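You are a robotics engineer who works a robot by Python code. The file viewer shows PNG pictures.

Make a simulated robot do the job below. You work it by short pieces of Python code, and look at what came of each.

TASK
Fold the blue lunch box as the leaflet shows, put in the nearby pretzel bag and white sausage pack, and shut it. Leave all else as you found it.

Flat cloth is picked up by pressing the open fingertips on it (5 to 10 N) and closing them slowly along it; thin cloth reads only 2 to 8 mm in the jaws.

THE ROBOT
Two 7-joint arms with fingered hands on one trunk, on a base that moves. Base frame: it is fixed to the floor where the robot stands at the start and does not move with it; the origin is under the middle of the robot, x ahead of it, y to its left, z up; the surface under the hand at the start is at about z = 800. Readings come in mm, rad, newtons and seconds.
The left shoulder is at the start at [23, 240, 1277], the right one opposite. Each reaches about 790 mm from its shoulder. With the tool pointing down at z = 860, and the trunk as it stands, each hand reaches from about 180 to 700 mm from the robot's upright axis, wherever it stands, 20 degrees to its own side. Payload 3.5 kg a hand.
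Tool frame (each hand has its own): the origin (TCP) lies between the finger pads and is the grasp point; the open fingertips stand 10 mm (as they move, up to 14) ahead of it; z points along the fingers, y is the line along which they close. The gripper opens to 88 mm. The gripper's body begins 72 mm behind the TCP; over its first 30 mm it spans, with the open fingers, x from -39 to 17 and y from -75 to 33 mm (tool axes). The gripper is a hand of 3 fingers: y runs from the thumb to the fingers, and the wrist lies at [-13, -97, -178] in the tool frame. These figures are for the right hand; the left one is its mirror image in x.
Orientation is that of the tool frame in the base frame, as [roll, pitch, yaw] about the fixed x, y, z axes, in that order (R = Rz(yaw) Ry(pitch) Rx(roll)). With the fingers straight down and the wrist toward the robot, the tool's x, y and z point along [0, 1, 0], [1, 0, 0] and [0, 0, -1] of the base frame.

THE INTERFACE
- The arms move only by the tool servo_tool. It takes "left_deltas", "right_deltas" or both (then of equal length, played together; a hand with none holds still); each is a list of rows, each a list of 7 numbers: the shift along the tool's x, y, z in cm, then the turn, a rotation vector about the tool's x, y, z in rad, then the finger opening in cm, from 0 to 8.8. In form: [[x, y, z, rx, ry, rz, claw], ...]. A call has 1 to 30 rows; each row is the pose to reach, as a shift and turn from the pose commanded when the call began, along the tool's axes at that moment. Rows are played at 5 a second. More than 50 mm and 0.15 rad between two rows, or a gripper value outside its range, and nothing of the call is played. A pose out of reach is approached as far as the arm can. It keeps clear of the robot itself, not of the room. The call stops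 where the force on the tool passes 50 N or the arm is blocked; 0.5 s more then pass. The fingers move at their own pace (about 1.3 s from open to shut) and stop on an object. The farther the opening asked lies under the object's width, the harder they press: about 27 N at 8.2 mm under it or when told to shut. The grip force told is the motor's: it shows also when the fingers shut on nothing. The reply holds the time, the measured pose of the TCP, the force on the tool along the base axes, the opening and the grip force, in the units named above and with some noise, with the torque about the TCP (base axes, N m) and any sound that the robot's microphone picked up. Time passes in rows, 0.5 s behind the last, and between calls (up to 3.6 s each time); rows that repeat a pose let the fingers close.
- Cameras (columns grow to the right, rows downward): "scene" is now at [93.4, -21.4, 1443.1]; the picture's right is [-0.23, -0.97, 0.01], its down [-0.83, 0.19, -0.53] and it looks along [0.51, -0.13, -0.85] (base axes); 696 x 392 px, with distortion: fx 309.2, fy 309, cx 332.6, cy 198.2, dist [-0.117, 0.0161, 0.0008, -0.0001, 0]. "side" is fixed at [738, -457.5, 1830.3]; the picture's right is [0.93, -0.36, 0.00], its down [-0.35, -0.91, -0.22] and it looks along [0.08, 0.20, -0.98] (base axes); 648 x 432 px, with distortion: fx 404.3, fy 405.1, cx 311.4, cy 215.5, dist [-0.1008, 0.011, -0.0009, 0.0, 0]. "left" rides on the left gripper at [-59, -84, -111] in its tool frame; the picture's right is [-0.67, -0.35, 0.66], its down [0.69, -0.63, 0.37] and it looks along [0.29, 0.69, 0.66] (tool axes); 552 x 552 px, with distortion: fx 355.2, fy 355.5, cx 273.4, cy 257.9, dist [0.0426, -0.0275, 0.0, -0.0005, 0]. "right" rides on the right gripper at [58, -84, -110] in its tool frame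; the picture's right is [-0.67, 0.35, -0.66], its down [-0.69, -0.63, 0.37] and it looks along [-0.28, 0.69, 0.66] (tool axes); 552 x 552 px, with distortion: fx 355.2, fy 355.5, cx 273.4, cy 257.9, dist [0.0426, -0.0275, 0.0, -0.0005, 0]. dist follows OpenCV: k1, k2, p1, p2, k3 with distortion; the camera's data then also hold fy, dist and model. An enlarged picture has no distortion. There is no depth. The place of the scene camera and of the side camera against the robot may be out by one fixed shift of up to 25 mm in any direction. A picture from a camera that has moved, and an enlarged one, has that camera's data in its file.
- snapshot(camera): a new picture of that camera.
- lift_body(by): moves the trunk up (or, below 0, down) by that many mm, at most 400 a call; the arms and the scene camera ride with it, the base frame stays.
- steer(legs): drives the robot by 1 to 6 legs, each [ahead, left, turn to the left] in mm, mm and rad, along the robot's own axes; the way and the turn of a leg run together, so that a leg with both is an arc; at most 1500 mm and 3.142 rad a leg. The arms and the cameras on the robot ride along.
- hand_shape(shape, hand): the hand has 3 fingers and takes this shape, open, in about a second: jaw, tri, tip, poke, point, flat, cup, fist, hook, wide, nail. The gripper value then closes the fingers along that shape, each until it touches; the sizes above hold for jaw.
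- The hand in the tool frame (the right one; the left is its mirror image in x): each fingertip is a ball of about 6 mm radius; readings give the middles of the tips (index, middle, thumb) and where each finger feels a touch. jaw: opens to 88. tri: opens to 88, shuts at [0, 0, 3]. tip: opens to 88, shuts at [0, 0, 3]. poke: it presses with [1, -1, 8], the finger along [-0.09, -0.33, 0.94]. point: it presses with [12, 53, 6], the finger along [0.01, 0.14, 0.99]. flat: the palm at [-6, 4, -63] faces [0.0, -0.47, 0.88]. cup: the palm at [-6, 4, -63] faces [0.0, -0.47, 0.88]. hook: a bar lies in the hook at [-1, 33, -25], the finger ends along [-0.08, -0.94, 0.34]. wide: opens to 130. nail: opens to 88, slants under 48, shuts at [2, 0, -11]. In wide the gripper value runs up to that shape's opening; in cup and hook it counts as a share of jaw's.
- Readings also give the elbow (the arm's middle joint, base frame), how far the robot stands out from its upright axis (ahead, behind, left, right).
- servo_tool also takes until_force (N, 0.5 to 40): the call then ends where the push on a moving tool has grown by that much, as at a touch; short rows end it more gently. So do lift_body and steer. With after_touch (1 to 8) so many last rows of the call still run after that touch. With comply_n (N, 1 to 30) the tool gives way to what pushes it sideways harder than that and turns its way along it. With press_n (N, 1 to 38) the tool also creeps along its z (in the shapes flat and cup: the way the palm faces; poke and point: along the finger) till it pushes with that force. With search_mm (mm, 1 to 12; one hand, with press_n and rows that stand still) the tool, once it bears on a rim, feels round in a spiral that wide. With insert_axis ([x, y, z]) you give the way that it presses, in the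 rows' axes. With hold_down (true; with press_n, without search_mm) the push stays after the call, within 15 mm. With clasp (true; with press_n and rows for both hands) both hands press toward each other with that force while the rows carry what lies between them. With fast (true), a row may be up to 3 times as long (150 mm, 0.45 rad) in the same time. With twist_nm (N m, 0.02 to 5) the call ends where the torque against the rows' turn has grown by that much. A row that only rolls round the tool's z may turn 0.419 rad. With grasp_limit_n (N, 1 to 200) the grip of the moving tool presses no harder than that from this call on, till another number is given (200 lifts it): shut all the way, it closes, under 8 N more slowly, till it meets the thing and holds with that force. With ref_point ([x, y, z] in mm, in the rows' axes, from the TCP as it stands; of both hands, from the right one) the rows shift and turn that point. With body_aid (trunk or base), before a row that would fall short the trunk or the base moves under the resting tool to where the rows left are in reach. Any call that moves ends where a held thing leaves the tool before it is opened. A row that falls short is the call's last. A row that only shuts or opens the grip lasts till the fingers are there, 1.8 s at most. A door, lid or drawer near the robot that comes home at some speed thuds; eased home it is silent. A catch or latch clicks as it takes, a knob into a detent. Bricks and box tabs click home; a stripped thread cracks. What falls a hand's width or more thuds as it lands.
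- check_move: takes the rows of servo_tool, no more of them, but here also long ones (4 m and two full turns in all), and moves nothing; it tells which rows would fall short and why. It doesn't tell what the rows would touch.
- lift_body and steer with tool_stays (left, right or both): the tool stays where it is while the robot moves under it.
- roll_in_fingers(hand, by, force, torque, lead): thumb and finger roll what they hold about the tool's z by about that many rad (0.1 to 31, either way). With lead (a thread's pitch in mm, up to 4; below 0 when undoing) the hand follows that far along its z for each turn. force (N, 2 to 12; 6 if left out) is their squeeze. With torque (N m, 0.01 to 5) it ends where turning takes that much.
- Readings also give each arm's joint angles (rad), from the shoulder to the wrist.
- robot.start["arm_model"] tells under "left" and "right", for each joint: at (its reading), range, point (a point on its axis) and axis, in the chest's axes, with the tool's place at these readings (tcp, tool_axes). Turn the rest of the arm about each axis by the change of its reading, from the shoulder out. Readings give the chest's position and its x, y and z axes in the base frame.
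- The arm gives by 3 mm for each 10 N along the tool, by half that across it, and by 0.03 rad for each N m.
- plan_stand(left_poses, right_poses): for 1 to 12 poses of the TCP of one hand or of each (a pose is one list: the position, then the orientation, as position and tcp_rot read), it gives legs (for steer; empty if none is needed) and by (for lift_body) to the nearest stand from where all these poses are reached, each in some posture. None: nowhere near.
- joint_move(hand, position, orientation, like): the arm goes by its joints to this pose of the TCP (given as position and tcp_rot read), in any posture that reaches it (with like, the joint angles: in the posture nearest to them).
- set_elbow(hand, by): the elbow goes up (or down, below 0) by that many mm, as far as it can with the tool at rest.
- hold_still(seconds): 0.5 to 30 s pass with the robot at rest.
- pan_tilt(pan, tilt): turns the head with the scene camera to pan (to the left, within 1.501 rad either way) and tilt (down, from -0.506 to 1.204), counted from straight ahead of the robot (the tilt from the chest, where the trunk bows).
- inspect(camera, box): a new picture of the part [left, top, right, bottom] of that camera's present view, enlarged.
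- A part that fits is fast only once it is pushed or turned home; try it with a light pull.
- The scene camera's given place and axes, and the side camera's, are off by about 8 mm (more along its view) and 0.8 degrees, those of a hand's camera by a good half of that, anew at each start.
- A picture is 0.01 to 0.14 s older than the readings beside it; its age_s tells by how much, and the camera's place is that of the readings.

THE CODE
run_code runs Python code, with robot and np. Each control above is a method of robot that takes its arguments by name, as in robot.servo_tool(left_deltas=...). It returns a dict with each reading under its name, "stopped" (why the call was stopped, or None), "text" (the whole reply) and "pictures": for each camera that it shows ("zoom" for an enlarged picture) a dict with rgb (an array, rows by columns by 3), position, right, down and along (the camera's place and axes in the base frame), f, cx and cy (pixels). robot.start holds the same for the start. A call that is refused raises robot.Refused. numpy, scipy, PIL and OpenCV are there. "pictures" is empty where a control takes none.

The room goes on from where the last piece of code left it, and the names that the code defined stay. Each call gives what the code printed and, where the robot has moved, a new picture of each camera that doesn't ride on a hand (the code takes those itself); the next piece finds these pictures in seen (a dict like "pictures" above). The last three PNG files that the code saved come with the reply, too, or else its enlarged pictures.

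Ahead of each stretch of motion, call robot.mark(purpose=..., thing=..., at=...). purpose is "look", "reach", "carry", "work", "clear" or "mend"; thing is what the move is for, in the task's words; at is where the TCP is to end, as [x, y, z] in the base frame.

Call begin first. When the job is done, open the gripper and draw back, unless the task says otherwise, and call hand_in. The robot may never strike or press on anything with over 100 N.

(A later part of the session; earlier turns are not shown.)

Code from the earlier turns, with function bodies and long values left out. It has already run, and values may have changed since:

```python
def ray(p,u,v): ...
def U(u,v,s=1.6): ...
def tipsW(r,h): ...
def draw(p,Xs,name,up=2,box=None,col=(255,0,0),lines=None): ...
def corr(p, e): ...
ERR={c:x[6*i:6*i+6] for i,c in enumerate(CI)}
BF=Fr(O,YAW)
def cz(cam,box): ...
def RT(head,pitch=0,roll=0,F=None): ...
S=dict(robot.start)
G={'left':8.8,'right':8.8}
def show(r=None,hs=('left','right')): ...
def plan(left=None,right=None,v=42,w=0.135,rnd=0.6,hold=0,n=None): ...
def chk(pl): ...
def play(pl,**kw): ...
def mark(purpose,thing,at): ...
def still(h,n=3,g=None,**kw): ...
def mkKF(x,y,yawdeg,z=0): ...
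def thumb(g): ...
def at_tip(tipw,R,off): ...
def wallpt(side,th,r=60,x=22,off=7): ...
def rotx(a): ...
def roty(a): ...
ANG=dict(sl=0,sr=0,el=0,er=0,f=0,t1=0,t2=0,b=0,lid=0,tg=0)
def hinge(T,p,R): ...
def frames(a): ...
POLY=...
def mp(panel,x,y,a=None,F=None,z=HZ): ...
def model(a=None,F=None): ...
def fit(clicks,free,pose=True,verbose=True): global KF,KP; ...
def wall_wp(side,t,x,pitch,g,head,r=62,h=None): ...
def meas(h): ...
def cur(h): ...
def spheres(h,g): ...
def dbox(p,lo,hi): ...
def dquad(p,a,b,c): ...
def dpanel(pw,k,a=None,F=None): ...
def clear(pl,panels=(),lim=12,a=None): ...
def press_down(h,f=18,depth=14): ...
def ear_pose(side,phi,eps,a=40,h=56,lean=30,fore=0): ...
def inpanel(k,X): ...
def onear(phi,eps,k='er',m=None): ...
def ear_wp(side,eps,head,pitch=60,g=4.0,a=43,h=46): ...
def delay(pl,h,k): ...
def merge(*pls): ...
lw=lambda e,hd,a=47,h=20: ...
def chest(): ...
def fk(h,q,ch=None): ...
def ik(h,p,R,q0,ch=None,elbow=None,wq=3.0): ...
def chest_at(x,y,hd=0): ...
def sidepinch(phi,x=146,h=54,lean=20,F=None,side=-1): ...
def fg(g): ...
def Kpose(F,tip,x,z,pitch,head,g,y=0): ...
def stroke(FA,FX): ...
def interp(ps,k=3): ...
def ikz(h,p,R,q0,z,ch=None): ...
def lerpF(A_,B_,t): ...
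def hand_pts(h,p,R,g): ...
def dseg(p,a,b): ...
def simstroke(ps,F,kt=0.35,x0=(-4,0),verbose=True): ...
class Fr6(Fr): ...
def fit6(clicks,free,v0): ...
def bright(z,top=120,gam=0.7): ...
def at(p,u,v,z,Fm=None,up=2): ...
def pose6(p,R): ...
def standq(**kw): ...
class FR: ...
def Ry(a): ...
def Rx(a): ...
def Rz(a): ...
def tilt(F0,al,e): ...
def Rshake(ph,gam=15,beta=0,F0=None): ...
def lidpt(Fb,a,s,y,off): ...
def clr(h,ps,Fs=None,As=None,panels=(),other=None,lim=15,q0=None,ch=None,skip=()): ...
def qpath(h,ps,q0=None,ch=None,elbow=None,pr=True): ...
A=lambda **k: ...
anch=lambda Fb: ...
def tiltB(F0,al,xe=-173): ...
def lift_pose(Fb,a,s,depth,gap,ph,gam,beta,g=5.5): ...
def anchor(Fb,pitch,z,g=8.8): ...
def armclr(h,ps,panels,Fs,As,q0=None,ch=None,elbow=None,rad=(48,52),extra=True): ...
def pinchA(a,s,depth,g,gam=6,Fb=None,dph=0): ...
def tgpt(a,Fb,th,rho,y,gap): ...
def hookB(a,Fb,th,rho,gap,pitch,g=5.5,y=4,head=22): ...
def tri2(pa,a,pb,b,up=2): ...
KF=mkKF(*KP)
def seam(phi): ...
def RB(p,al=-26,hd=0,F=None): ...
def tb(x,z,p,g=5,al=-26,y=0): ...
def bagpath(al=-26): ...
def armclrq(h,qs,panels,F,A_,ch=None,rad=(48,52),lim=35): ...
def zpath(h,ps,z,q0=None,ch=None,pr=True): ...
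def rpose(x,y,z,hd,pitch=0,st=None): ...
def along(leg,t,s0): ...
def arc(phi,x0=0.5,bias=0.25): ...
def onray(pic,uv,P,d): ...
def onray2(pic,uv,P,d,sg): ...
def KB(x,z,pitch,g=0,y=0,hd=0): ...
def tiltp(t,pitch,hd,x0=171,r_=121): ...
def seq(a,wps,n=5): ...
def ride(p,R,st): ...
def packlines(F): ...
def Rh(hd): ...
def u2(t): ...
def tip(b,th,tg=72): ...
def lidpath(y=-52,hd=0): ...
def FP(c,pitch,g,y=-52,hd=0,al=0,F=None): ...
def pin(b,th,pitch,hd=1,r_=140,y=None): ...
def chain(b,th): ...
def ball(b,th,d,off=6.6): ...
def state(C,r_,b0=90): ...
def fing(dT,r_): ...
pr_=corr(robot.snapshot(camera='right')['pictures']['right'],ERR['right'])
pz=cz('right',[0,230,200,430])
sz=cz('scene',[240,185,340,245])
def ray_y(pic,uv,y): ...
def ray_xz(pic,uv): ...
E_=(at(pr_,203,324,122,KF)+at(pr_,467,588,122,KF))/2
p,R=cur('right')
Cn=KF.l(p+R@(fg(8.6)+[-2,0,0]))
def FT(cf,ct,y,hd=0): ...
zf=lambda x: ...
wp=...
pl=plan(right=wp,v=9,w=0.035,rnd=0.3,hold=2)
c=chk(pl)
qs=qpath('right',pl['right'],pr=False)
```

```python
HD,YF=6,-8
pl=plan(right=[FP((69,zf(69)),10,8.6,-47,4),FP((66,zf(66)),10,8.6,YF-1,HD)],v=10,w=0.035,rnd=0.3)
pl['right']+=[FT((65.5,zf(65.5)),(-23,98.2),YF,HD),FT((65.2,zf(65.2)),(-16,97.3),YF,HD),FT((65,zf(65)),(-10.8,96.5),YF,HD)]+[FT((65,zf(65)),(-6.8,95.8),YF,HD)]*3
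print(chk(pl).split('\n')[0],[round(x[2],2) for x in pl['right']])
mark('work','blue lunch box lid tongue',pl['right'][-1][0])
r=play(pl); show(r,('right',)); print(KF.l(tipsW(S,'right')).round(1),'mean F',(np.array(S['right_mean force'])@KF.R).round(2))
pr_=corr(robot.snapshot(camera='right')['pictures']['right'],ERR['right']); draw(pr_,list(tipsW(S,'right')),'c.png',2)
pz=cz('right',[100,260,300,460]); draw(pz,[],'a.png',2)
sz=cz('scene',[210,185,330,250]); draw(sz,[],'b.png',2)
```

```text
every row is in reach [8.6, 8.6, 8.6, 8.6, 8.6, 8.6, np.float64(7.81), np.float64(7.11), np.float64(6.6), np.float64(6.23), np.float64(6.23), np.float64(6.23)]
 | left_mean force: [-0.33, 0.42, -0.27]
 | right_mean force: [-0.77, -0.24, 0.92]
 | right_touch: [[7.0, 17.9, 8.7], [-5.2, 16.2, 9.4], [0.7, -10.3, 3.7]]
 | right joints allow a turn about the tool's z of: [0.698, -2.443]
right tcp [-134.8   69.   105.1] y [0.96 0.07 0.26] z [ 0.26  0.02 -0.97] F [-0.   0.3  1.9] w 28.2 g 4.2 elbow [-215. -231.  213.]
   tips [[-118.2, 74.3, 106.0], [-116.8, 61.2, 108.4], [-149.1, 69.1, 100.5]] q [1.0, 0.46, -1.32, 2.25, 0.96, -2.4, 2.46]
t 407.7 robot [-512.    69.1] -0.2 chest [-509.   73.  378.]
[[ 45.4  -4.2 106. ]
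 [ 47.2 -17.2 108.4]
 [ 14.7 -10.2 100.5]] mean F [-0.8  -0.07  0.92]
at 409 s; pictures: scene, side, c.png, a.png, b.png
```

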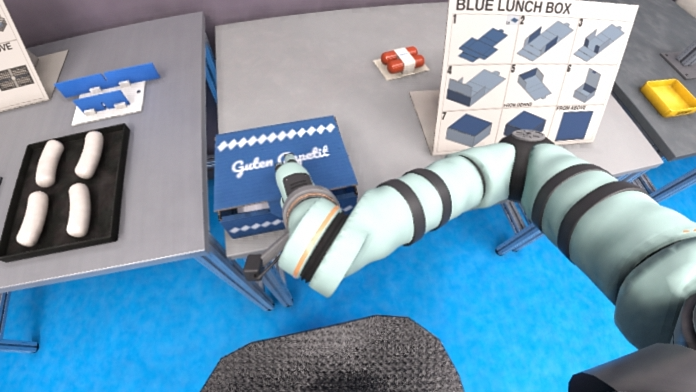

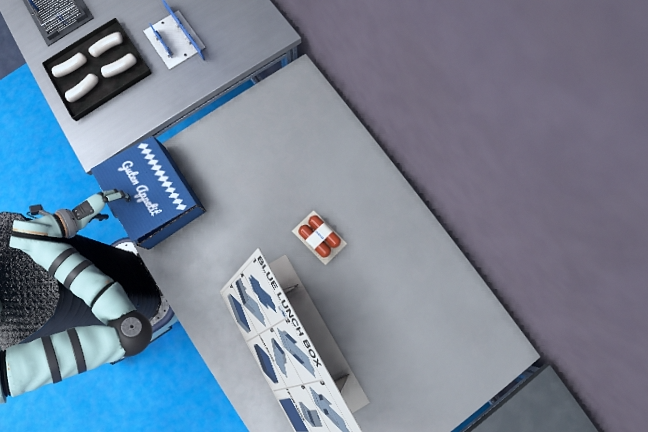

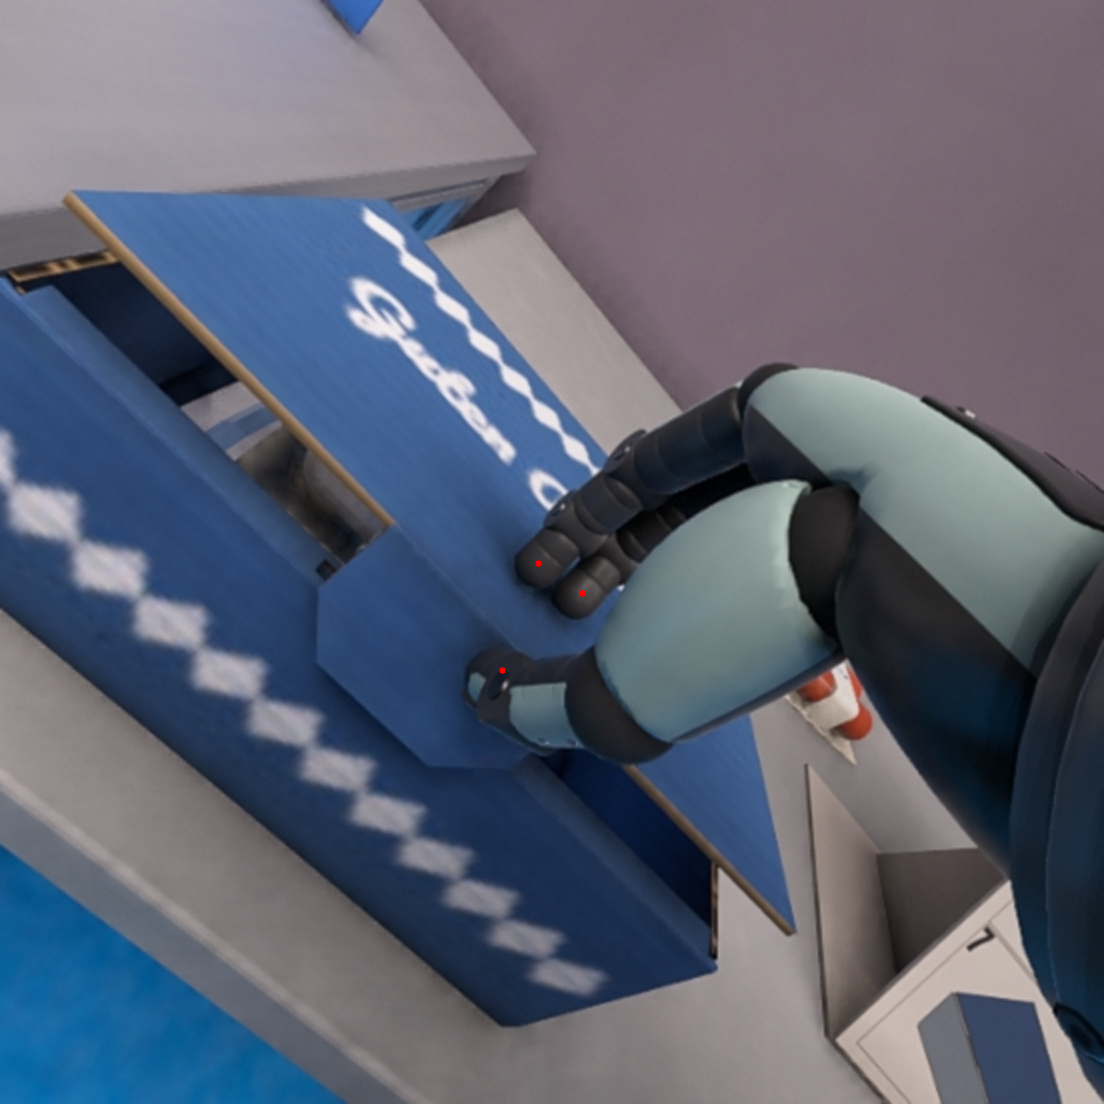

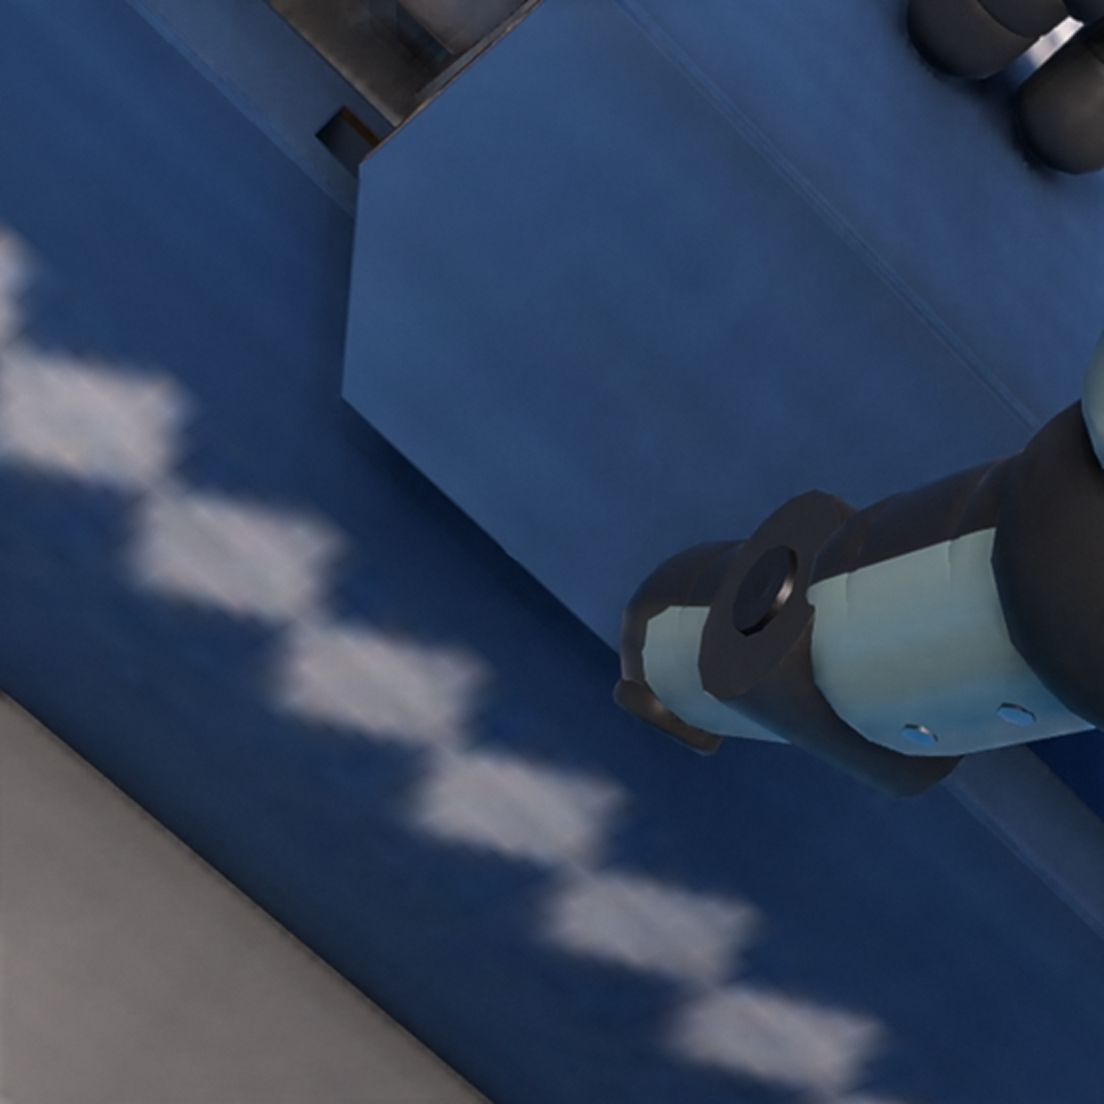

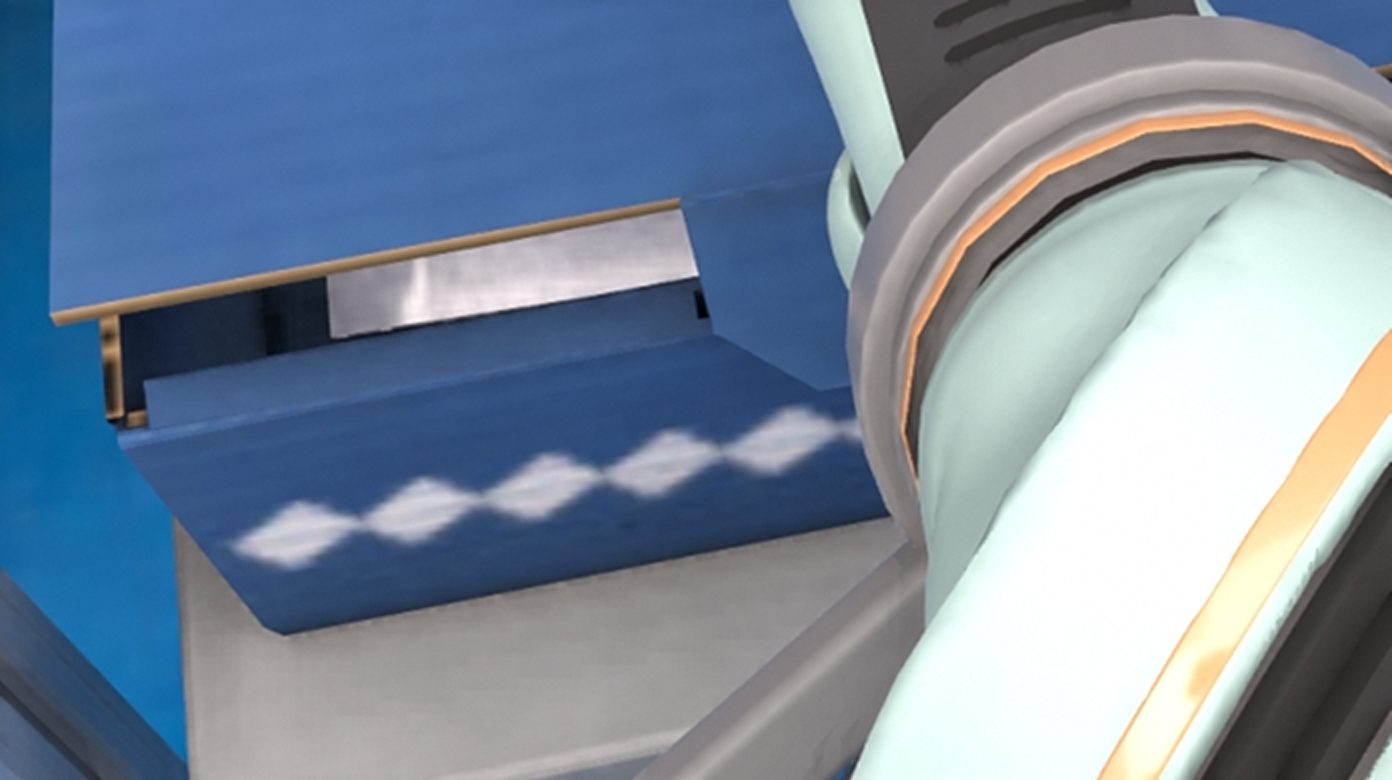

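```python
r=robot.snapshot(camera='right'); print(r['text'][:1500])
pr_=corr(r['pictures']['right'],ERR['right']); draw(pr_,[],'c.png',2)
pd_=cz('side',[55,115,235,265]); draw(pd_,[],'a.png',2)
ps_=cz('scene',[190,100,390,260]); draw(ps_,[],'b.png',2)
```

```text
taken
at 409 s; pictures: c.png, a.png, b.png
```

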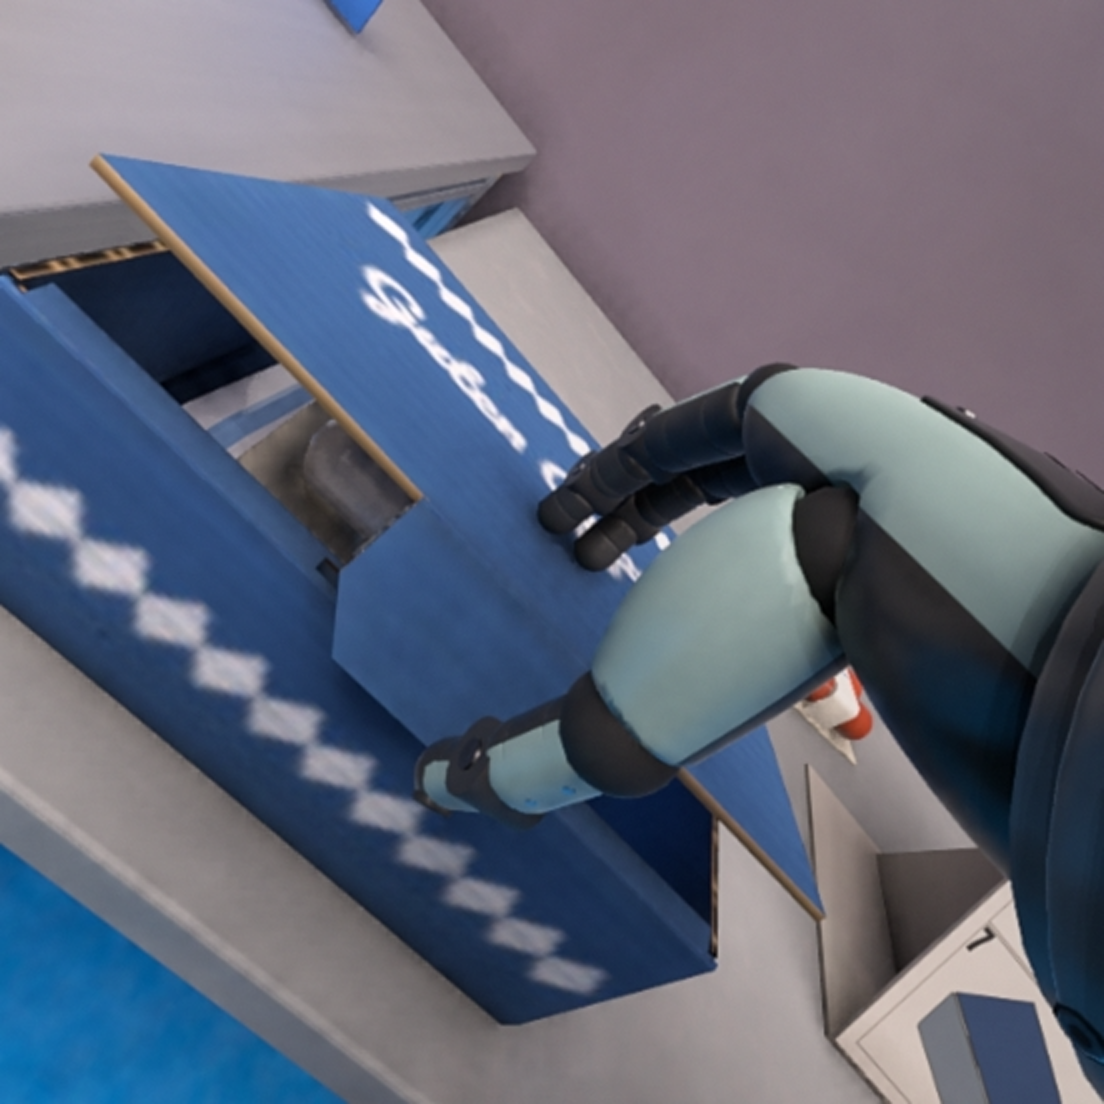

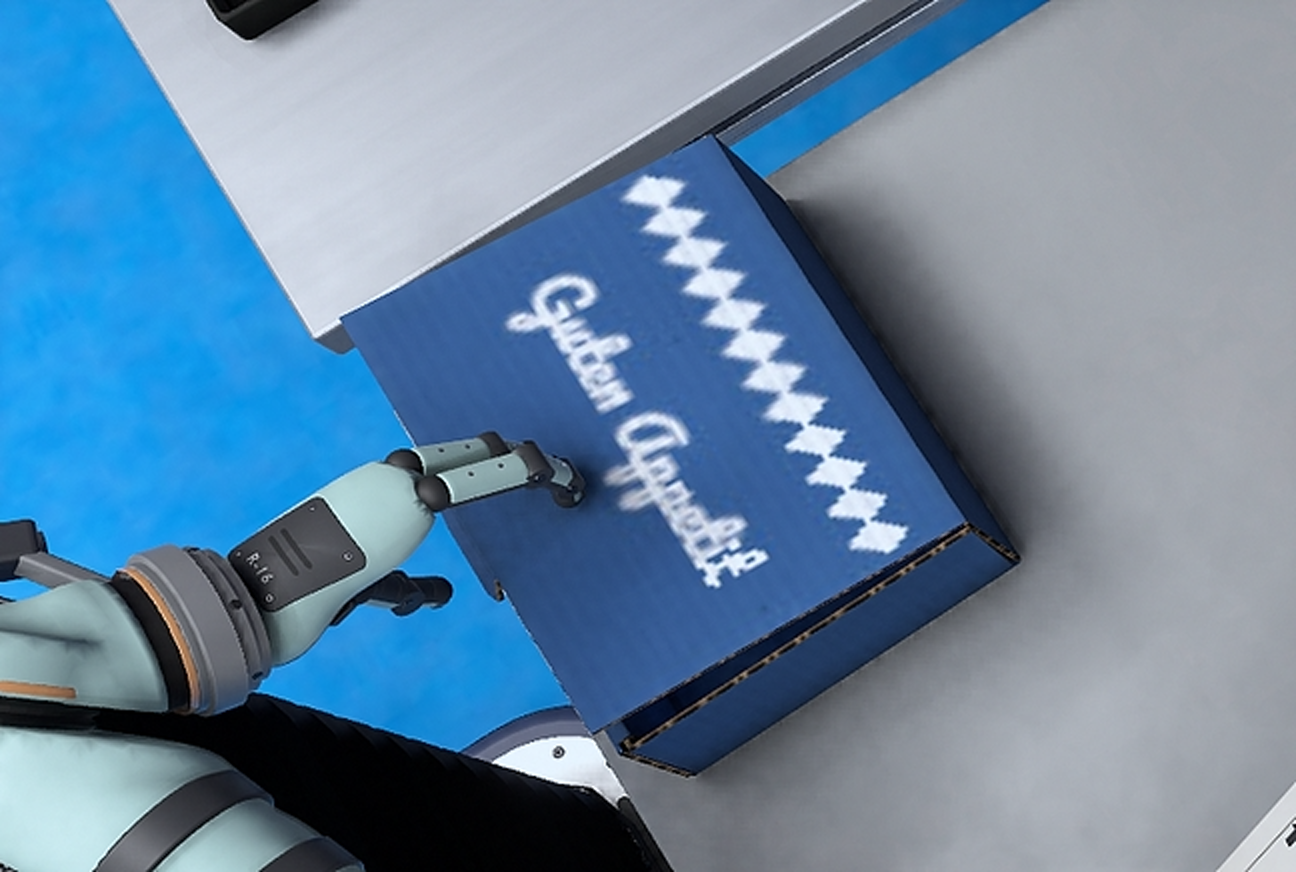

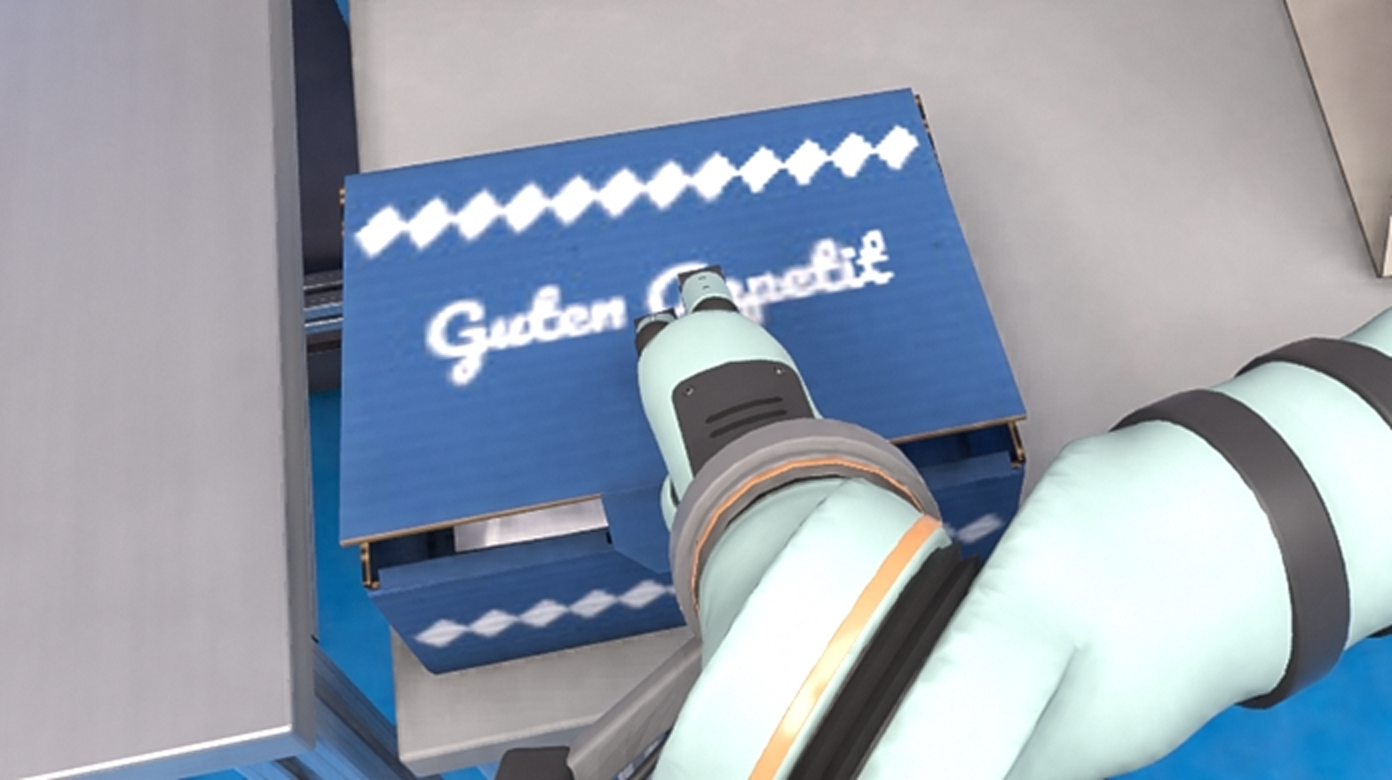

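```python
KFold=KF; KP=[-145,80,-1]; ANG.update(b=90.,lid=79.,tg=70.)
fit([(pd_,2,[('sr',0.5,-189.5,622,752),('base',177,-112,1019,560),('base',-1.5,-112,694,775),('lid',434,111.5,342,318),('lid',434,-111.5,592,733),('lid',258,-111.5,964,523),('lid',258,111.5,714,135)]),
     (ps_,2,[('sl',0.5,189.5,367,586),('sr',0.5,-189.5,1021,463),('base',-1.5,112,434,673),('lid',434,111.5,341,543),('lid',434,-111.5,1026,416),('lid',258,111.5,345,176),('lid',258,-111.5,912,89)]),
     (pr_,2,[('base',-1.5,-112,507,1025),('f',-80.3,-112.7,716,966),('f',-80.3,112.7,5,275),('lid',434,111.5,98,160),('lid',434,-111.5,820,915),('tg',470,18,332,656)])],['b','lid','tg'])
p,R=cur('right'); G['right']=6.23
print('fingers',KF.l(p+R@(fg(6.23)+[-2,0,0])).round(1),'thumb',KF.l(p+R@thumb(6.23)).round(1))
print('hand cam slot L',at(pr_,316,570,81,KF).round(1),at(pr_,326,559,81,KF).round(1),'tip',KF.l(mp('tg',470,18)).round(1),'edge',KF.l(mp('lid',434,0)).round(1))
RS=RT(-87,0,F=KF)
BS=(KF.w((189.5,12,58)),RS,8.6)
print('tips',[KF.l(BS[0]+RS@np.array(t)).round(1) for t in[(-5,48,2),(9,49,3),(0,-50,1)]])
wp=[(BF.w((-280,520,200)),RT(-15,10),6),(BF.w((-60,330,210)),RT(-55,5),8.6),(KF.w((200,40,150)),RS,8.6),(KF.w((198,12,95)),RS,8.6,25),(KF.w((196,12,58)),RS,8.6,15)]
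pl=plan(left=wp,v=45); print(len(pl['left']),chk(pl).split('\n')[0]); qs=armclr('left',pl['left'],('lid','sl'),KF,ANG); clr('left',pl['left'],KF,ANG,('lid','b','sl'),other=(p,R,6.2),lim=35)
for q in qs[::3]+[qs[-1]]: print(q.round(2),BF.l(fk('left',q)[2][3]).round(0),BF.l(fk('left',q)[2][5]).round(0))
```

```text
pose [-143.    78.2   -0.2] {'sl': 88.6, 'sr': 88.5, 'el': 90.0, 'er': 90.0, 'f': 90.0, 't1': 88.0, 't2': 92.0, 'b': 91.7, 'lid': 79.2, 'tg': 75.4} 
res [ 2.4 -0.5 -0.5  0.3 -1.2 -0.7 -0.3  0.8  0.5  0.7  1.1 -0.9 -0.8 -0.5  0.2 -1.4  1.8 -1.6  0.4 -2.5  1.4 -1.1  0.5 -0.6  0.9 -2.1 -0.5 -1.9 -0.9  1.   1.6
  0.5 -3.2 -3.2 -4.8 -3.3  0.9  3.  -1.7 -0.6]
fingers [ 44.7  -8.4 112.4] thumb [-27.1 -11.9  93.5]
hand cam slot L [-2.4 31.  81. ] [ 2.1 31.1 81. ] tip [-13.9  18.   77.4] edge [  0.9   0.  109.8]
tips [array([187. , -36.2,  56. ]), array([201.1, -36.5,  55. ]), array([186.9,  61.9,  57. ])]
22 every row is in reach
left arm near: {}
left 22 near: {'idx-lid': (13.4, 19), 'idx-b': (10.3, 21), 'thumb-lid': (13.3, 19), 'thumb-b': (10.1, 21), 'mid-lid': (27.4, 19), 'mid-b': (24.2, 21), 'thumb2-lid': (8.8, 21), 'thumb2-b': (8.1, 21), 'pip-lid': (10.8, 21), 'pip-b': (10.4, 21), 'thenar-lid': (21.0, 21), 'thenar-b': (21.5, 21), 'mcp-lid': (31.6, 21), 'mcp-b': (32.0, 21)}
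[-0.38  0.26  1.62  2.27  2.53 -2.48  0.58] [-618.  411.  128.] [-549.  601.  332.]
[-0.15  0.41  1.28  2.42  2.4  -2.51  0.61] [-534.  458.  116.] [-417.  568.  355.]
[ 0.13  0.51  0.81  2.39  2.28 -2.54  0.7 ] [-436.  478.  122.] [-289.  516.  367.]
[ 0.49  0.47  0.41  2.14  2.17 -2.61  0.66] [-322.  446.  142.] [-156.  451.  376.]
[ 0.75  0.2   0.24  1.8   1.99 -2.71  0.44] [-251.  347.  158.] [-47. 353. 360.]
[ 1.02 -0.04  0.26  1.27  1.5  -2.45 -0.15] [-211.  258.  207.] [ 47. 238. 332.]
[ 1.03 -0.08  0.18  1.03  1.26 -2.09 -0.48] [-212.  244.  210.] [ 63. 190. 275.]
[ 1.   -0.08  0.16  0.96  1.19 -1.95 -0.6 ] [-218.  246.  201.] [ 61. 187. 236.]
[ 1.   -0.08  0.16  0.96  1.19 -1.95 -0.6 ] [-218.  246.  201.] [ 61. 187. 236.]
at 409 s; pictures: scene, side
```

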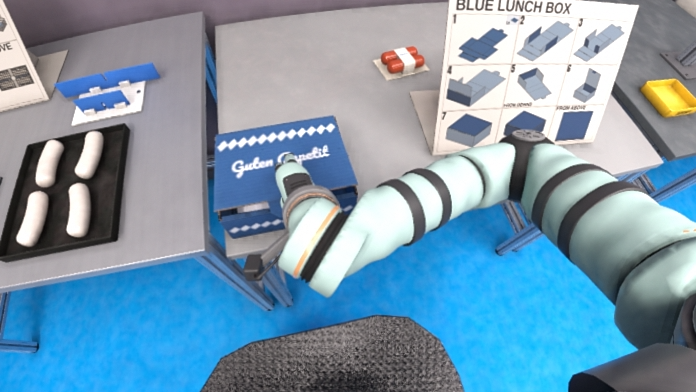

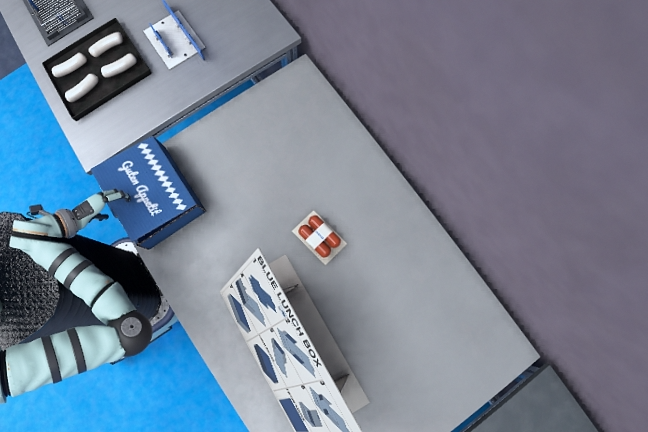

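```python
wp=wp[:3]+[(KF.w((197,12,98)),RS,8.6,25),(KF.w((193,12,66)),RS,8.6,14),(KF.w((187.5,12,63)),RS,8.6,4)]
pl=plan(left=wp,v=45); N=len(pl['left'])
pl['right']=[(p+np.array([0,0,7.5])*min(1,(i+1)/5),R,6.23) for i in range(N)]
print(N,chk(pl).split('\n')[0])
mark('mend','blue lunch box',wp[-1][0])
r=play(pl); show(r); print('L',KF.l(tipsW(S,'left')).round(1),'\nR',KF.l(tipsW(S,'right')).round(1))
pr_=corr(robot.snapshot(camera='right')['pictures']['right'],ERR['right']); draw(pr_,list(tipsW(S,'right')),'c.png',2)
pl_=corr(robot.snapshot(camera='left')['pictures']['left'],ERR['left']); draw(pl_,list(tipsW(S,'left')),'b.png',2)
pd_=cz('side',[55,115,235,265]); draw(pd_,[],'a.png',2,lines=[l for l,k in zip(model(ANG,KF),POLY) if k in('b','sr')])
```

```text
24 every row is in reach
STOPPED: stopped in row 1 (right hand): the held thing left the tool; the commanded pose is now the measured one
 | right_touch: [-, [-6.1, 38.9, 9.2], -]
 | left joints allow a turn about the tool's z of: [0.873, -0.698]
 | right joints allow a turn about the tool's z of: [0.698, -2.443]
 | stopped in row 1 (right hand): the held thing left the tool; the commanded pose is now the measured one
left tcp [-441.1  578.9  174. ] y [0.96 0.23 0.14] z [ 0.19 -0.21 -0.96] F [0.1 1.1 0.1] w 45.5 g 0.0 elbow [-631.  404.  131.]
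   tips [[-411.8, 580.0, 176.4], [-414.3, 593.7, 172.5], [-467.9, 571.6, 167.5]] q [-0.42, 0.24, 1.66, 2.22, 2.54, -2.47, 0.56]
right tcp [-134.6   68.9  105.4] y [0.96 0.07 0.26] z [ 0.26  0.02 -0.97] F [ 0.8 -0.1  1.6] w 62.7 g 0.1 elbow [-213. -233.  212.]
   tips [[-98.7, 76.7, 111.7], [-96.2, 62.7, 111.4], [-171.1, 66.5, 93.3]] q [1.0, 0.46, -1.32, 2.25, 0.96, -2.4, 2.46]
t 409.8 robot [-512.    69.1] -0.2 chest [-509.   73.  378.]
L [[-270.5  500.9  176.4]
 [-273.   514.6  172.5]
 [-326.6  492.4  167.5]] 
R [[ 44.3  -1.3 111.7]
 [ 46.8 -15.4 111.4]
 [-28.1 -11.7  93.3]]
at 410 s; pictures: scene, side, c.png, b.png, a.png
```

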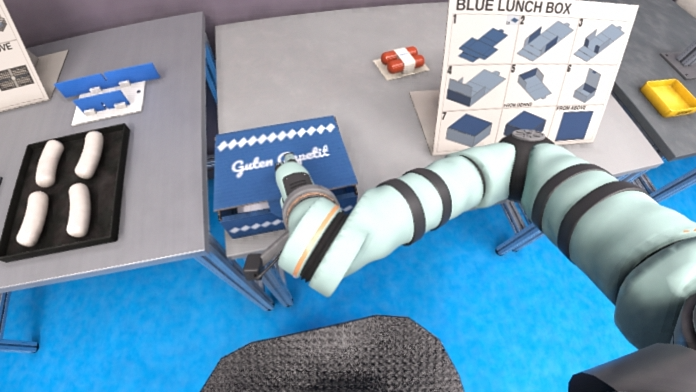

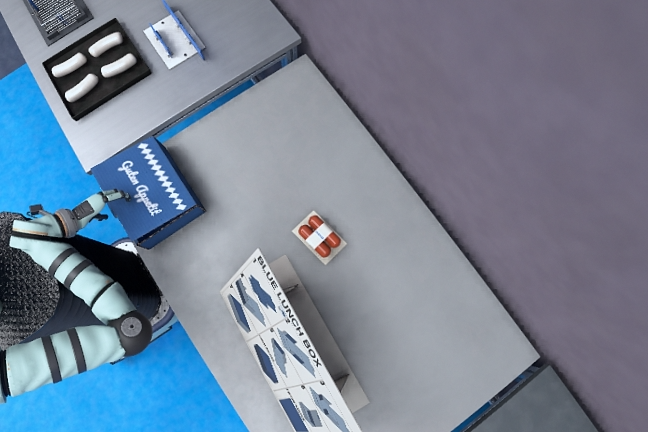

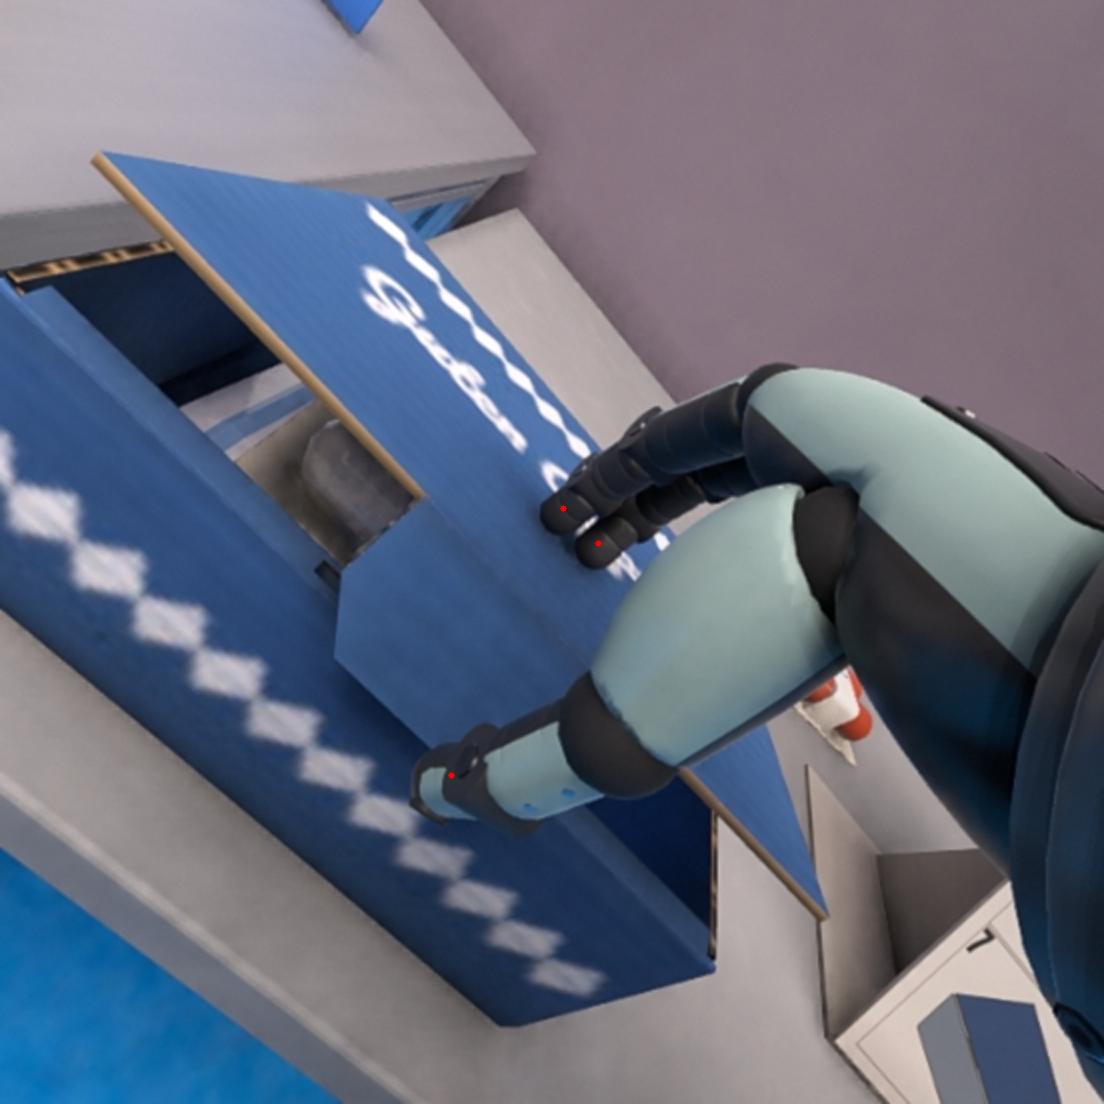

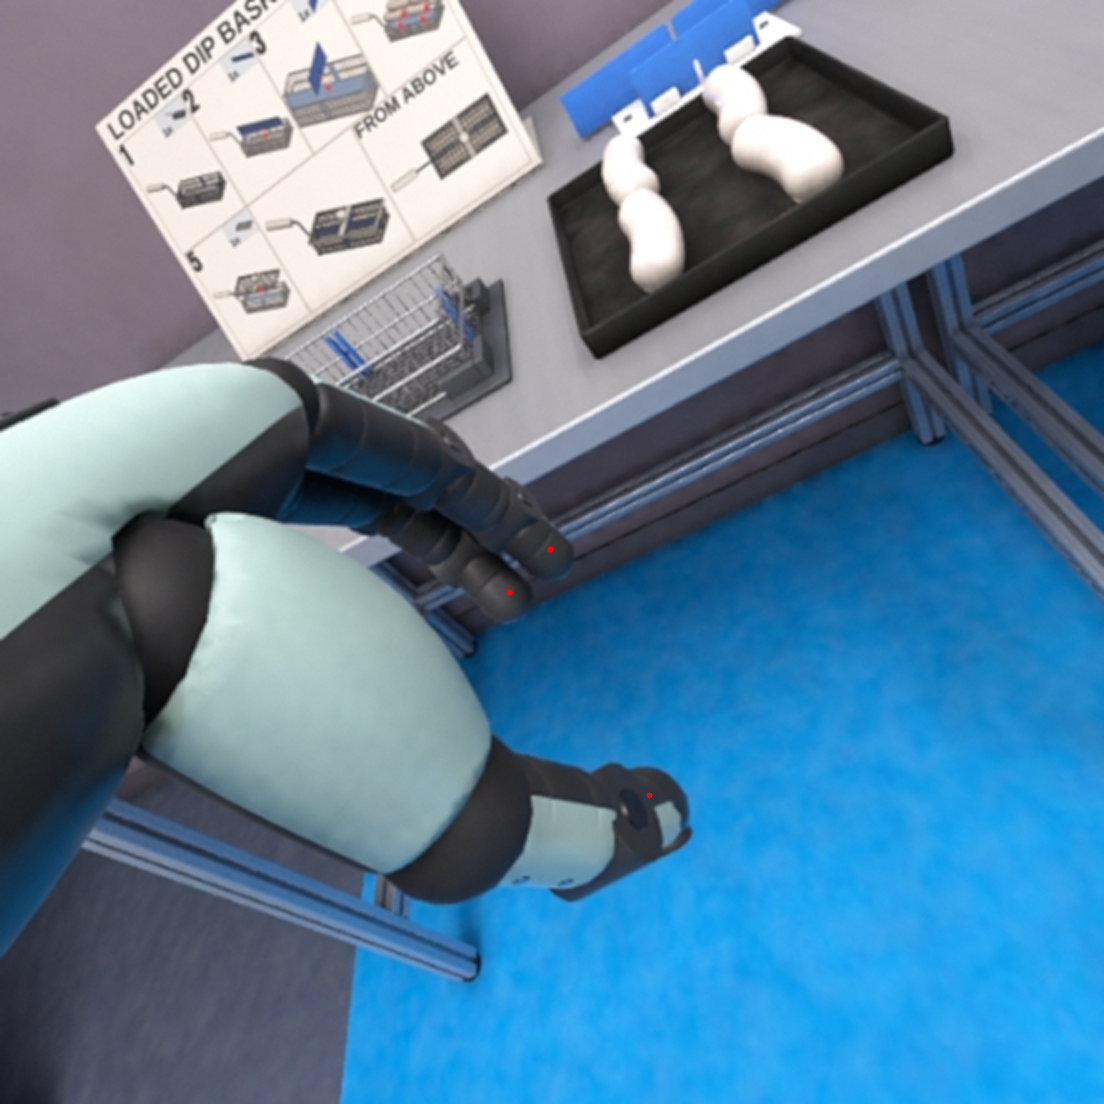

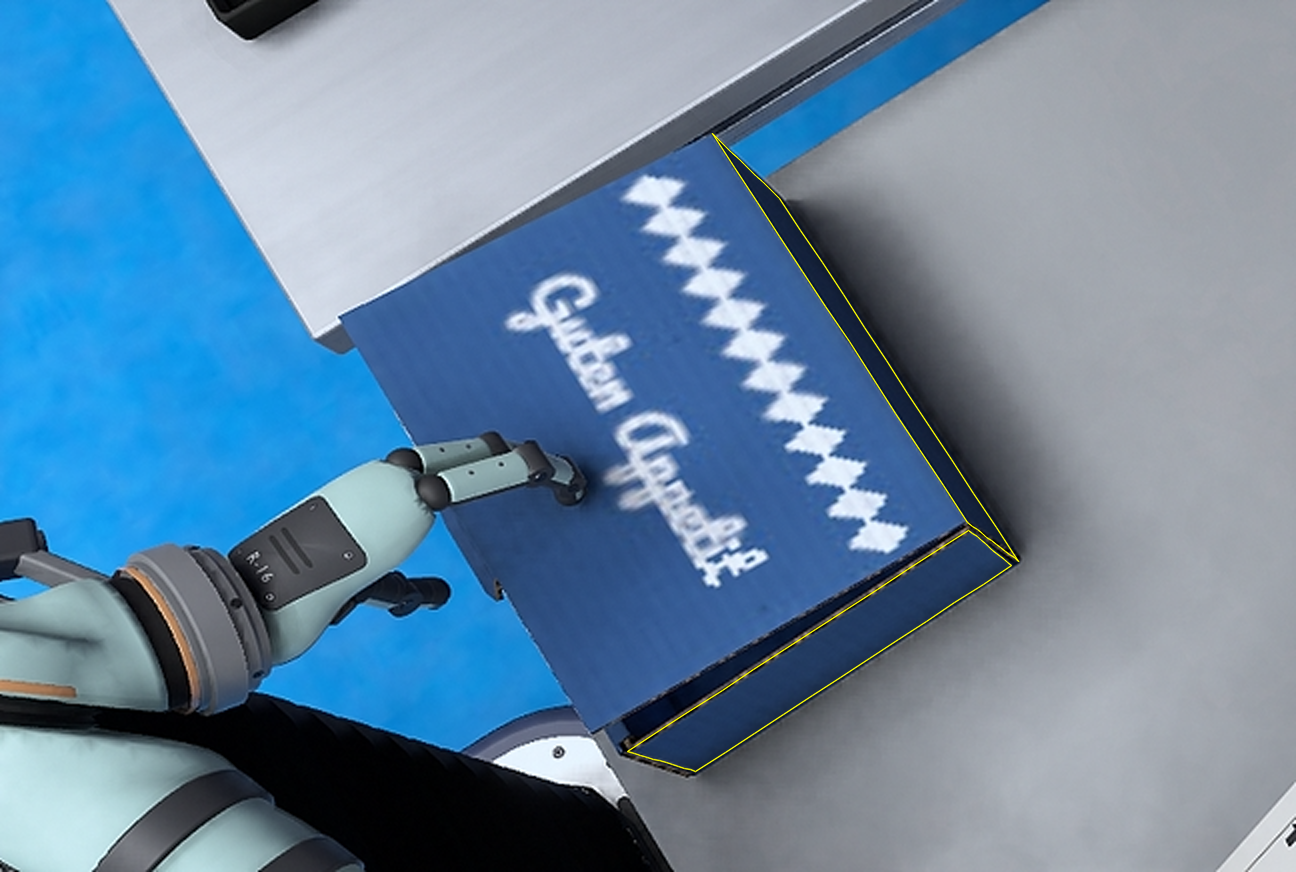

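```python
G['left']=4.55; G['right']=6.23; p,R=cur('right')
pl=plan(left=wp,v=45); N=len(pl['left'])
pl['right']=[(p+np.array([0,0,7.5])*min(1,(i+1)/5),R,6.23) for i in range(N)]
r=play(pl); show(r); print('L',KF.l(tipsW(S,'left')).round(1),'\nR',KF.l(tipsW(S,'right')).round(1))
pr_=corr(robot.snapshot(camera='right')['pictures']['right'],ERR['right']); draw(pr_,list(tipsW(S,'right')),'c.png',2)
pl_=corr(robot.snapshot(camera='left')['pictures']['left'],ERR['left']); draw(pl_,list(tipsW(S,'left')),'b.png',2)
pd_=cz('side',[55,100,255,265]); draw(pd_,[],'a.png',2,lines=[l for l,k in zip(model(ANG,KF),POLY) if k in('b','sr')])
```

```text
| right_touch: [-, [-6.2, 38.0, 10.1], -]
 | left joints allow a turn about the tool's z of: [0.524, -1.92]
 | right joints allow a turn about the tool's z of: [0.698, -1.745]
left tcp [44.5 89.4 64.1] y [ 0.05 -1.   -0.01] z [-0.    0.01 -1.  ] F [ 0.7 -0.6  0. ] w 81.7 g 0.0 elbow [-204.  316.  208.]
   tips [[42.0, 42.9, 60.1], [56.3, 41.4, 59.7], [42.6, 138.0, 63.4]] q [0.99, 0.22, -0.41, 1.08, 1.61, -1.7, -0.45]
right tcp [-136.3   68.1  113.2] y [0.96 0.07 0.26] z [ 0.26  0.02 -0.97] F [-0.  -0.2  0.5] w 61.7 g 0.0 elbow [-215. -229.  207.]
   tips [[-100.3, 75.8, 119.5], [-98.9, 62.4, 118.7], [-172.7, 65.8, 101.2]] q [0.99, 0.44, -1.29, 2.27, 1.0, -2.46, 2.47]
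t 415.7 robot [-512.    69.1] -0.2 chest [-506.   71.  378.]
L [[185.  -34.7  60.1]
 [199.4 -36.2  59.7]
 [185.3  60.4  63.4]] 
R [[ 42.6  -2.2 119.5]
 [ 44.1 -15.6 118.7]
 [-29.7 -12.5 101.2]]
at 416 s; pictures: scene, side, c.png, b.png, a.png
```

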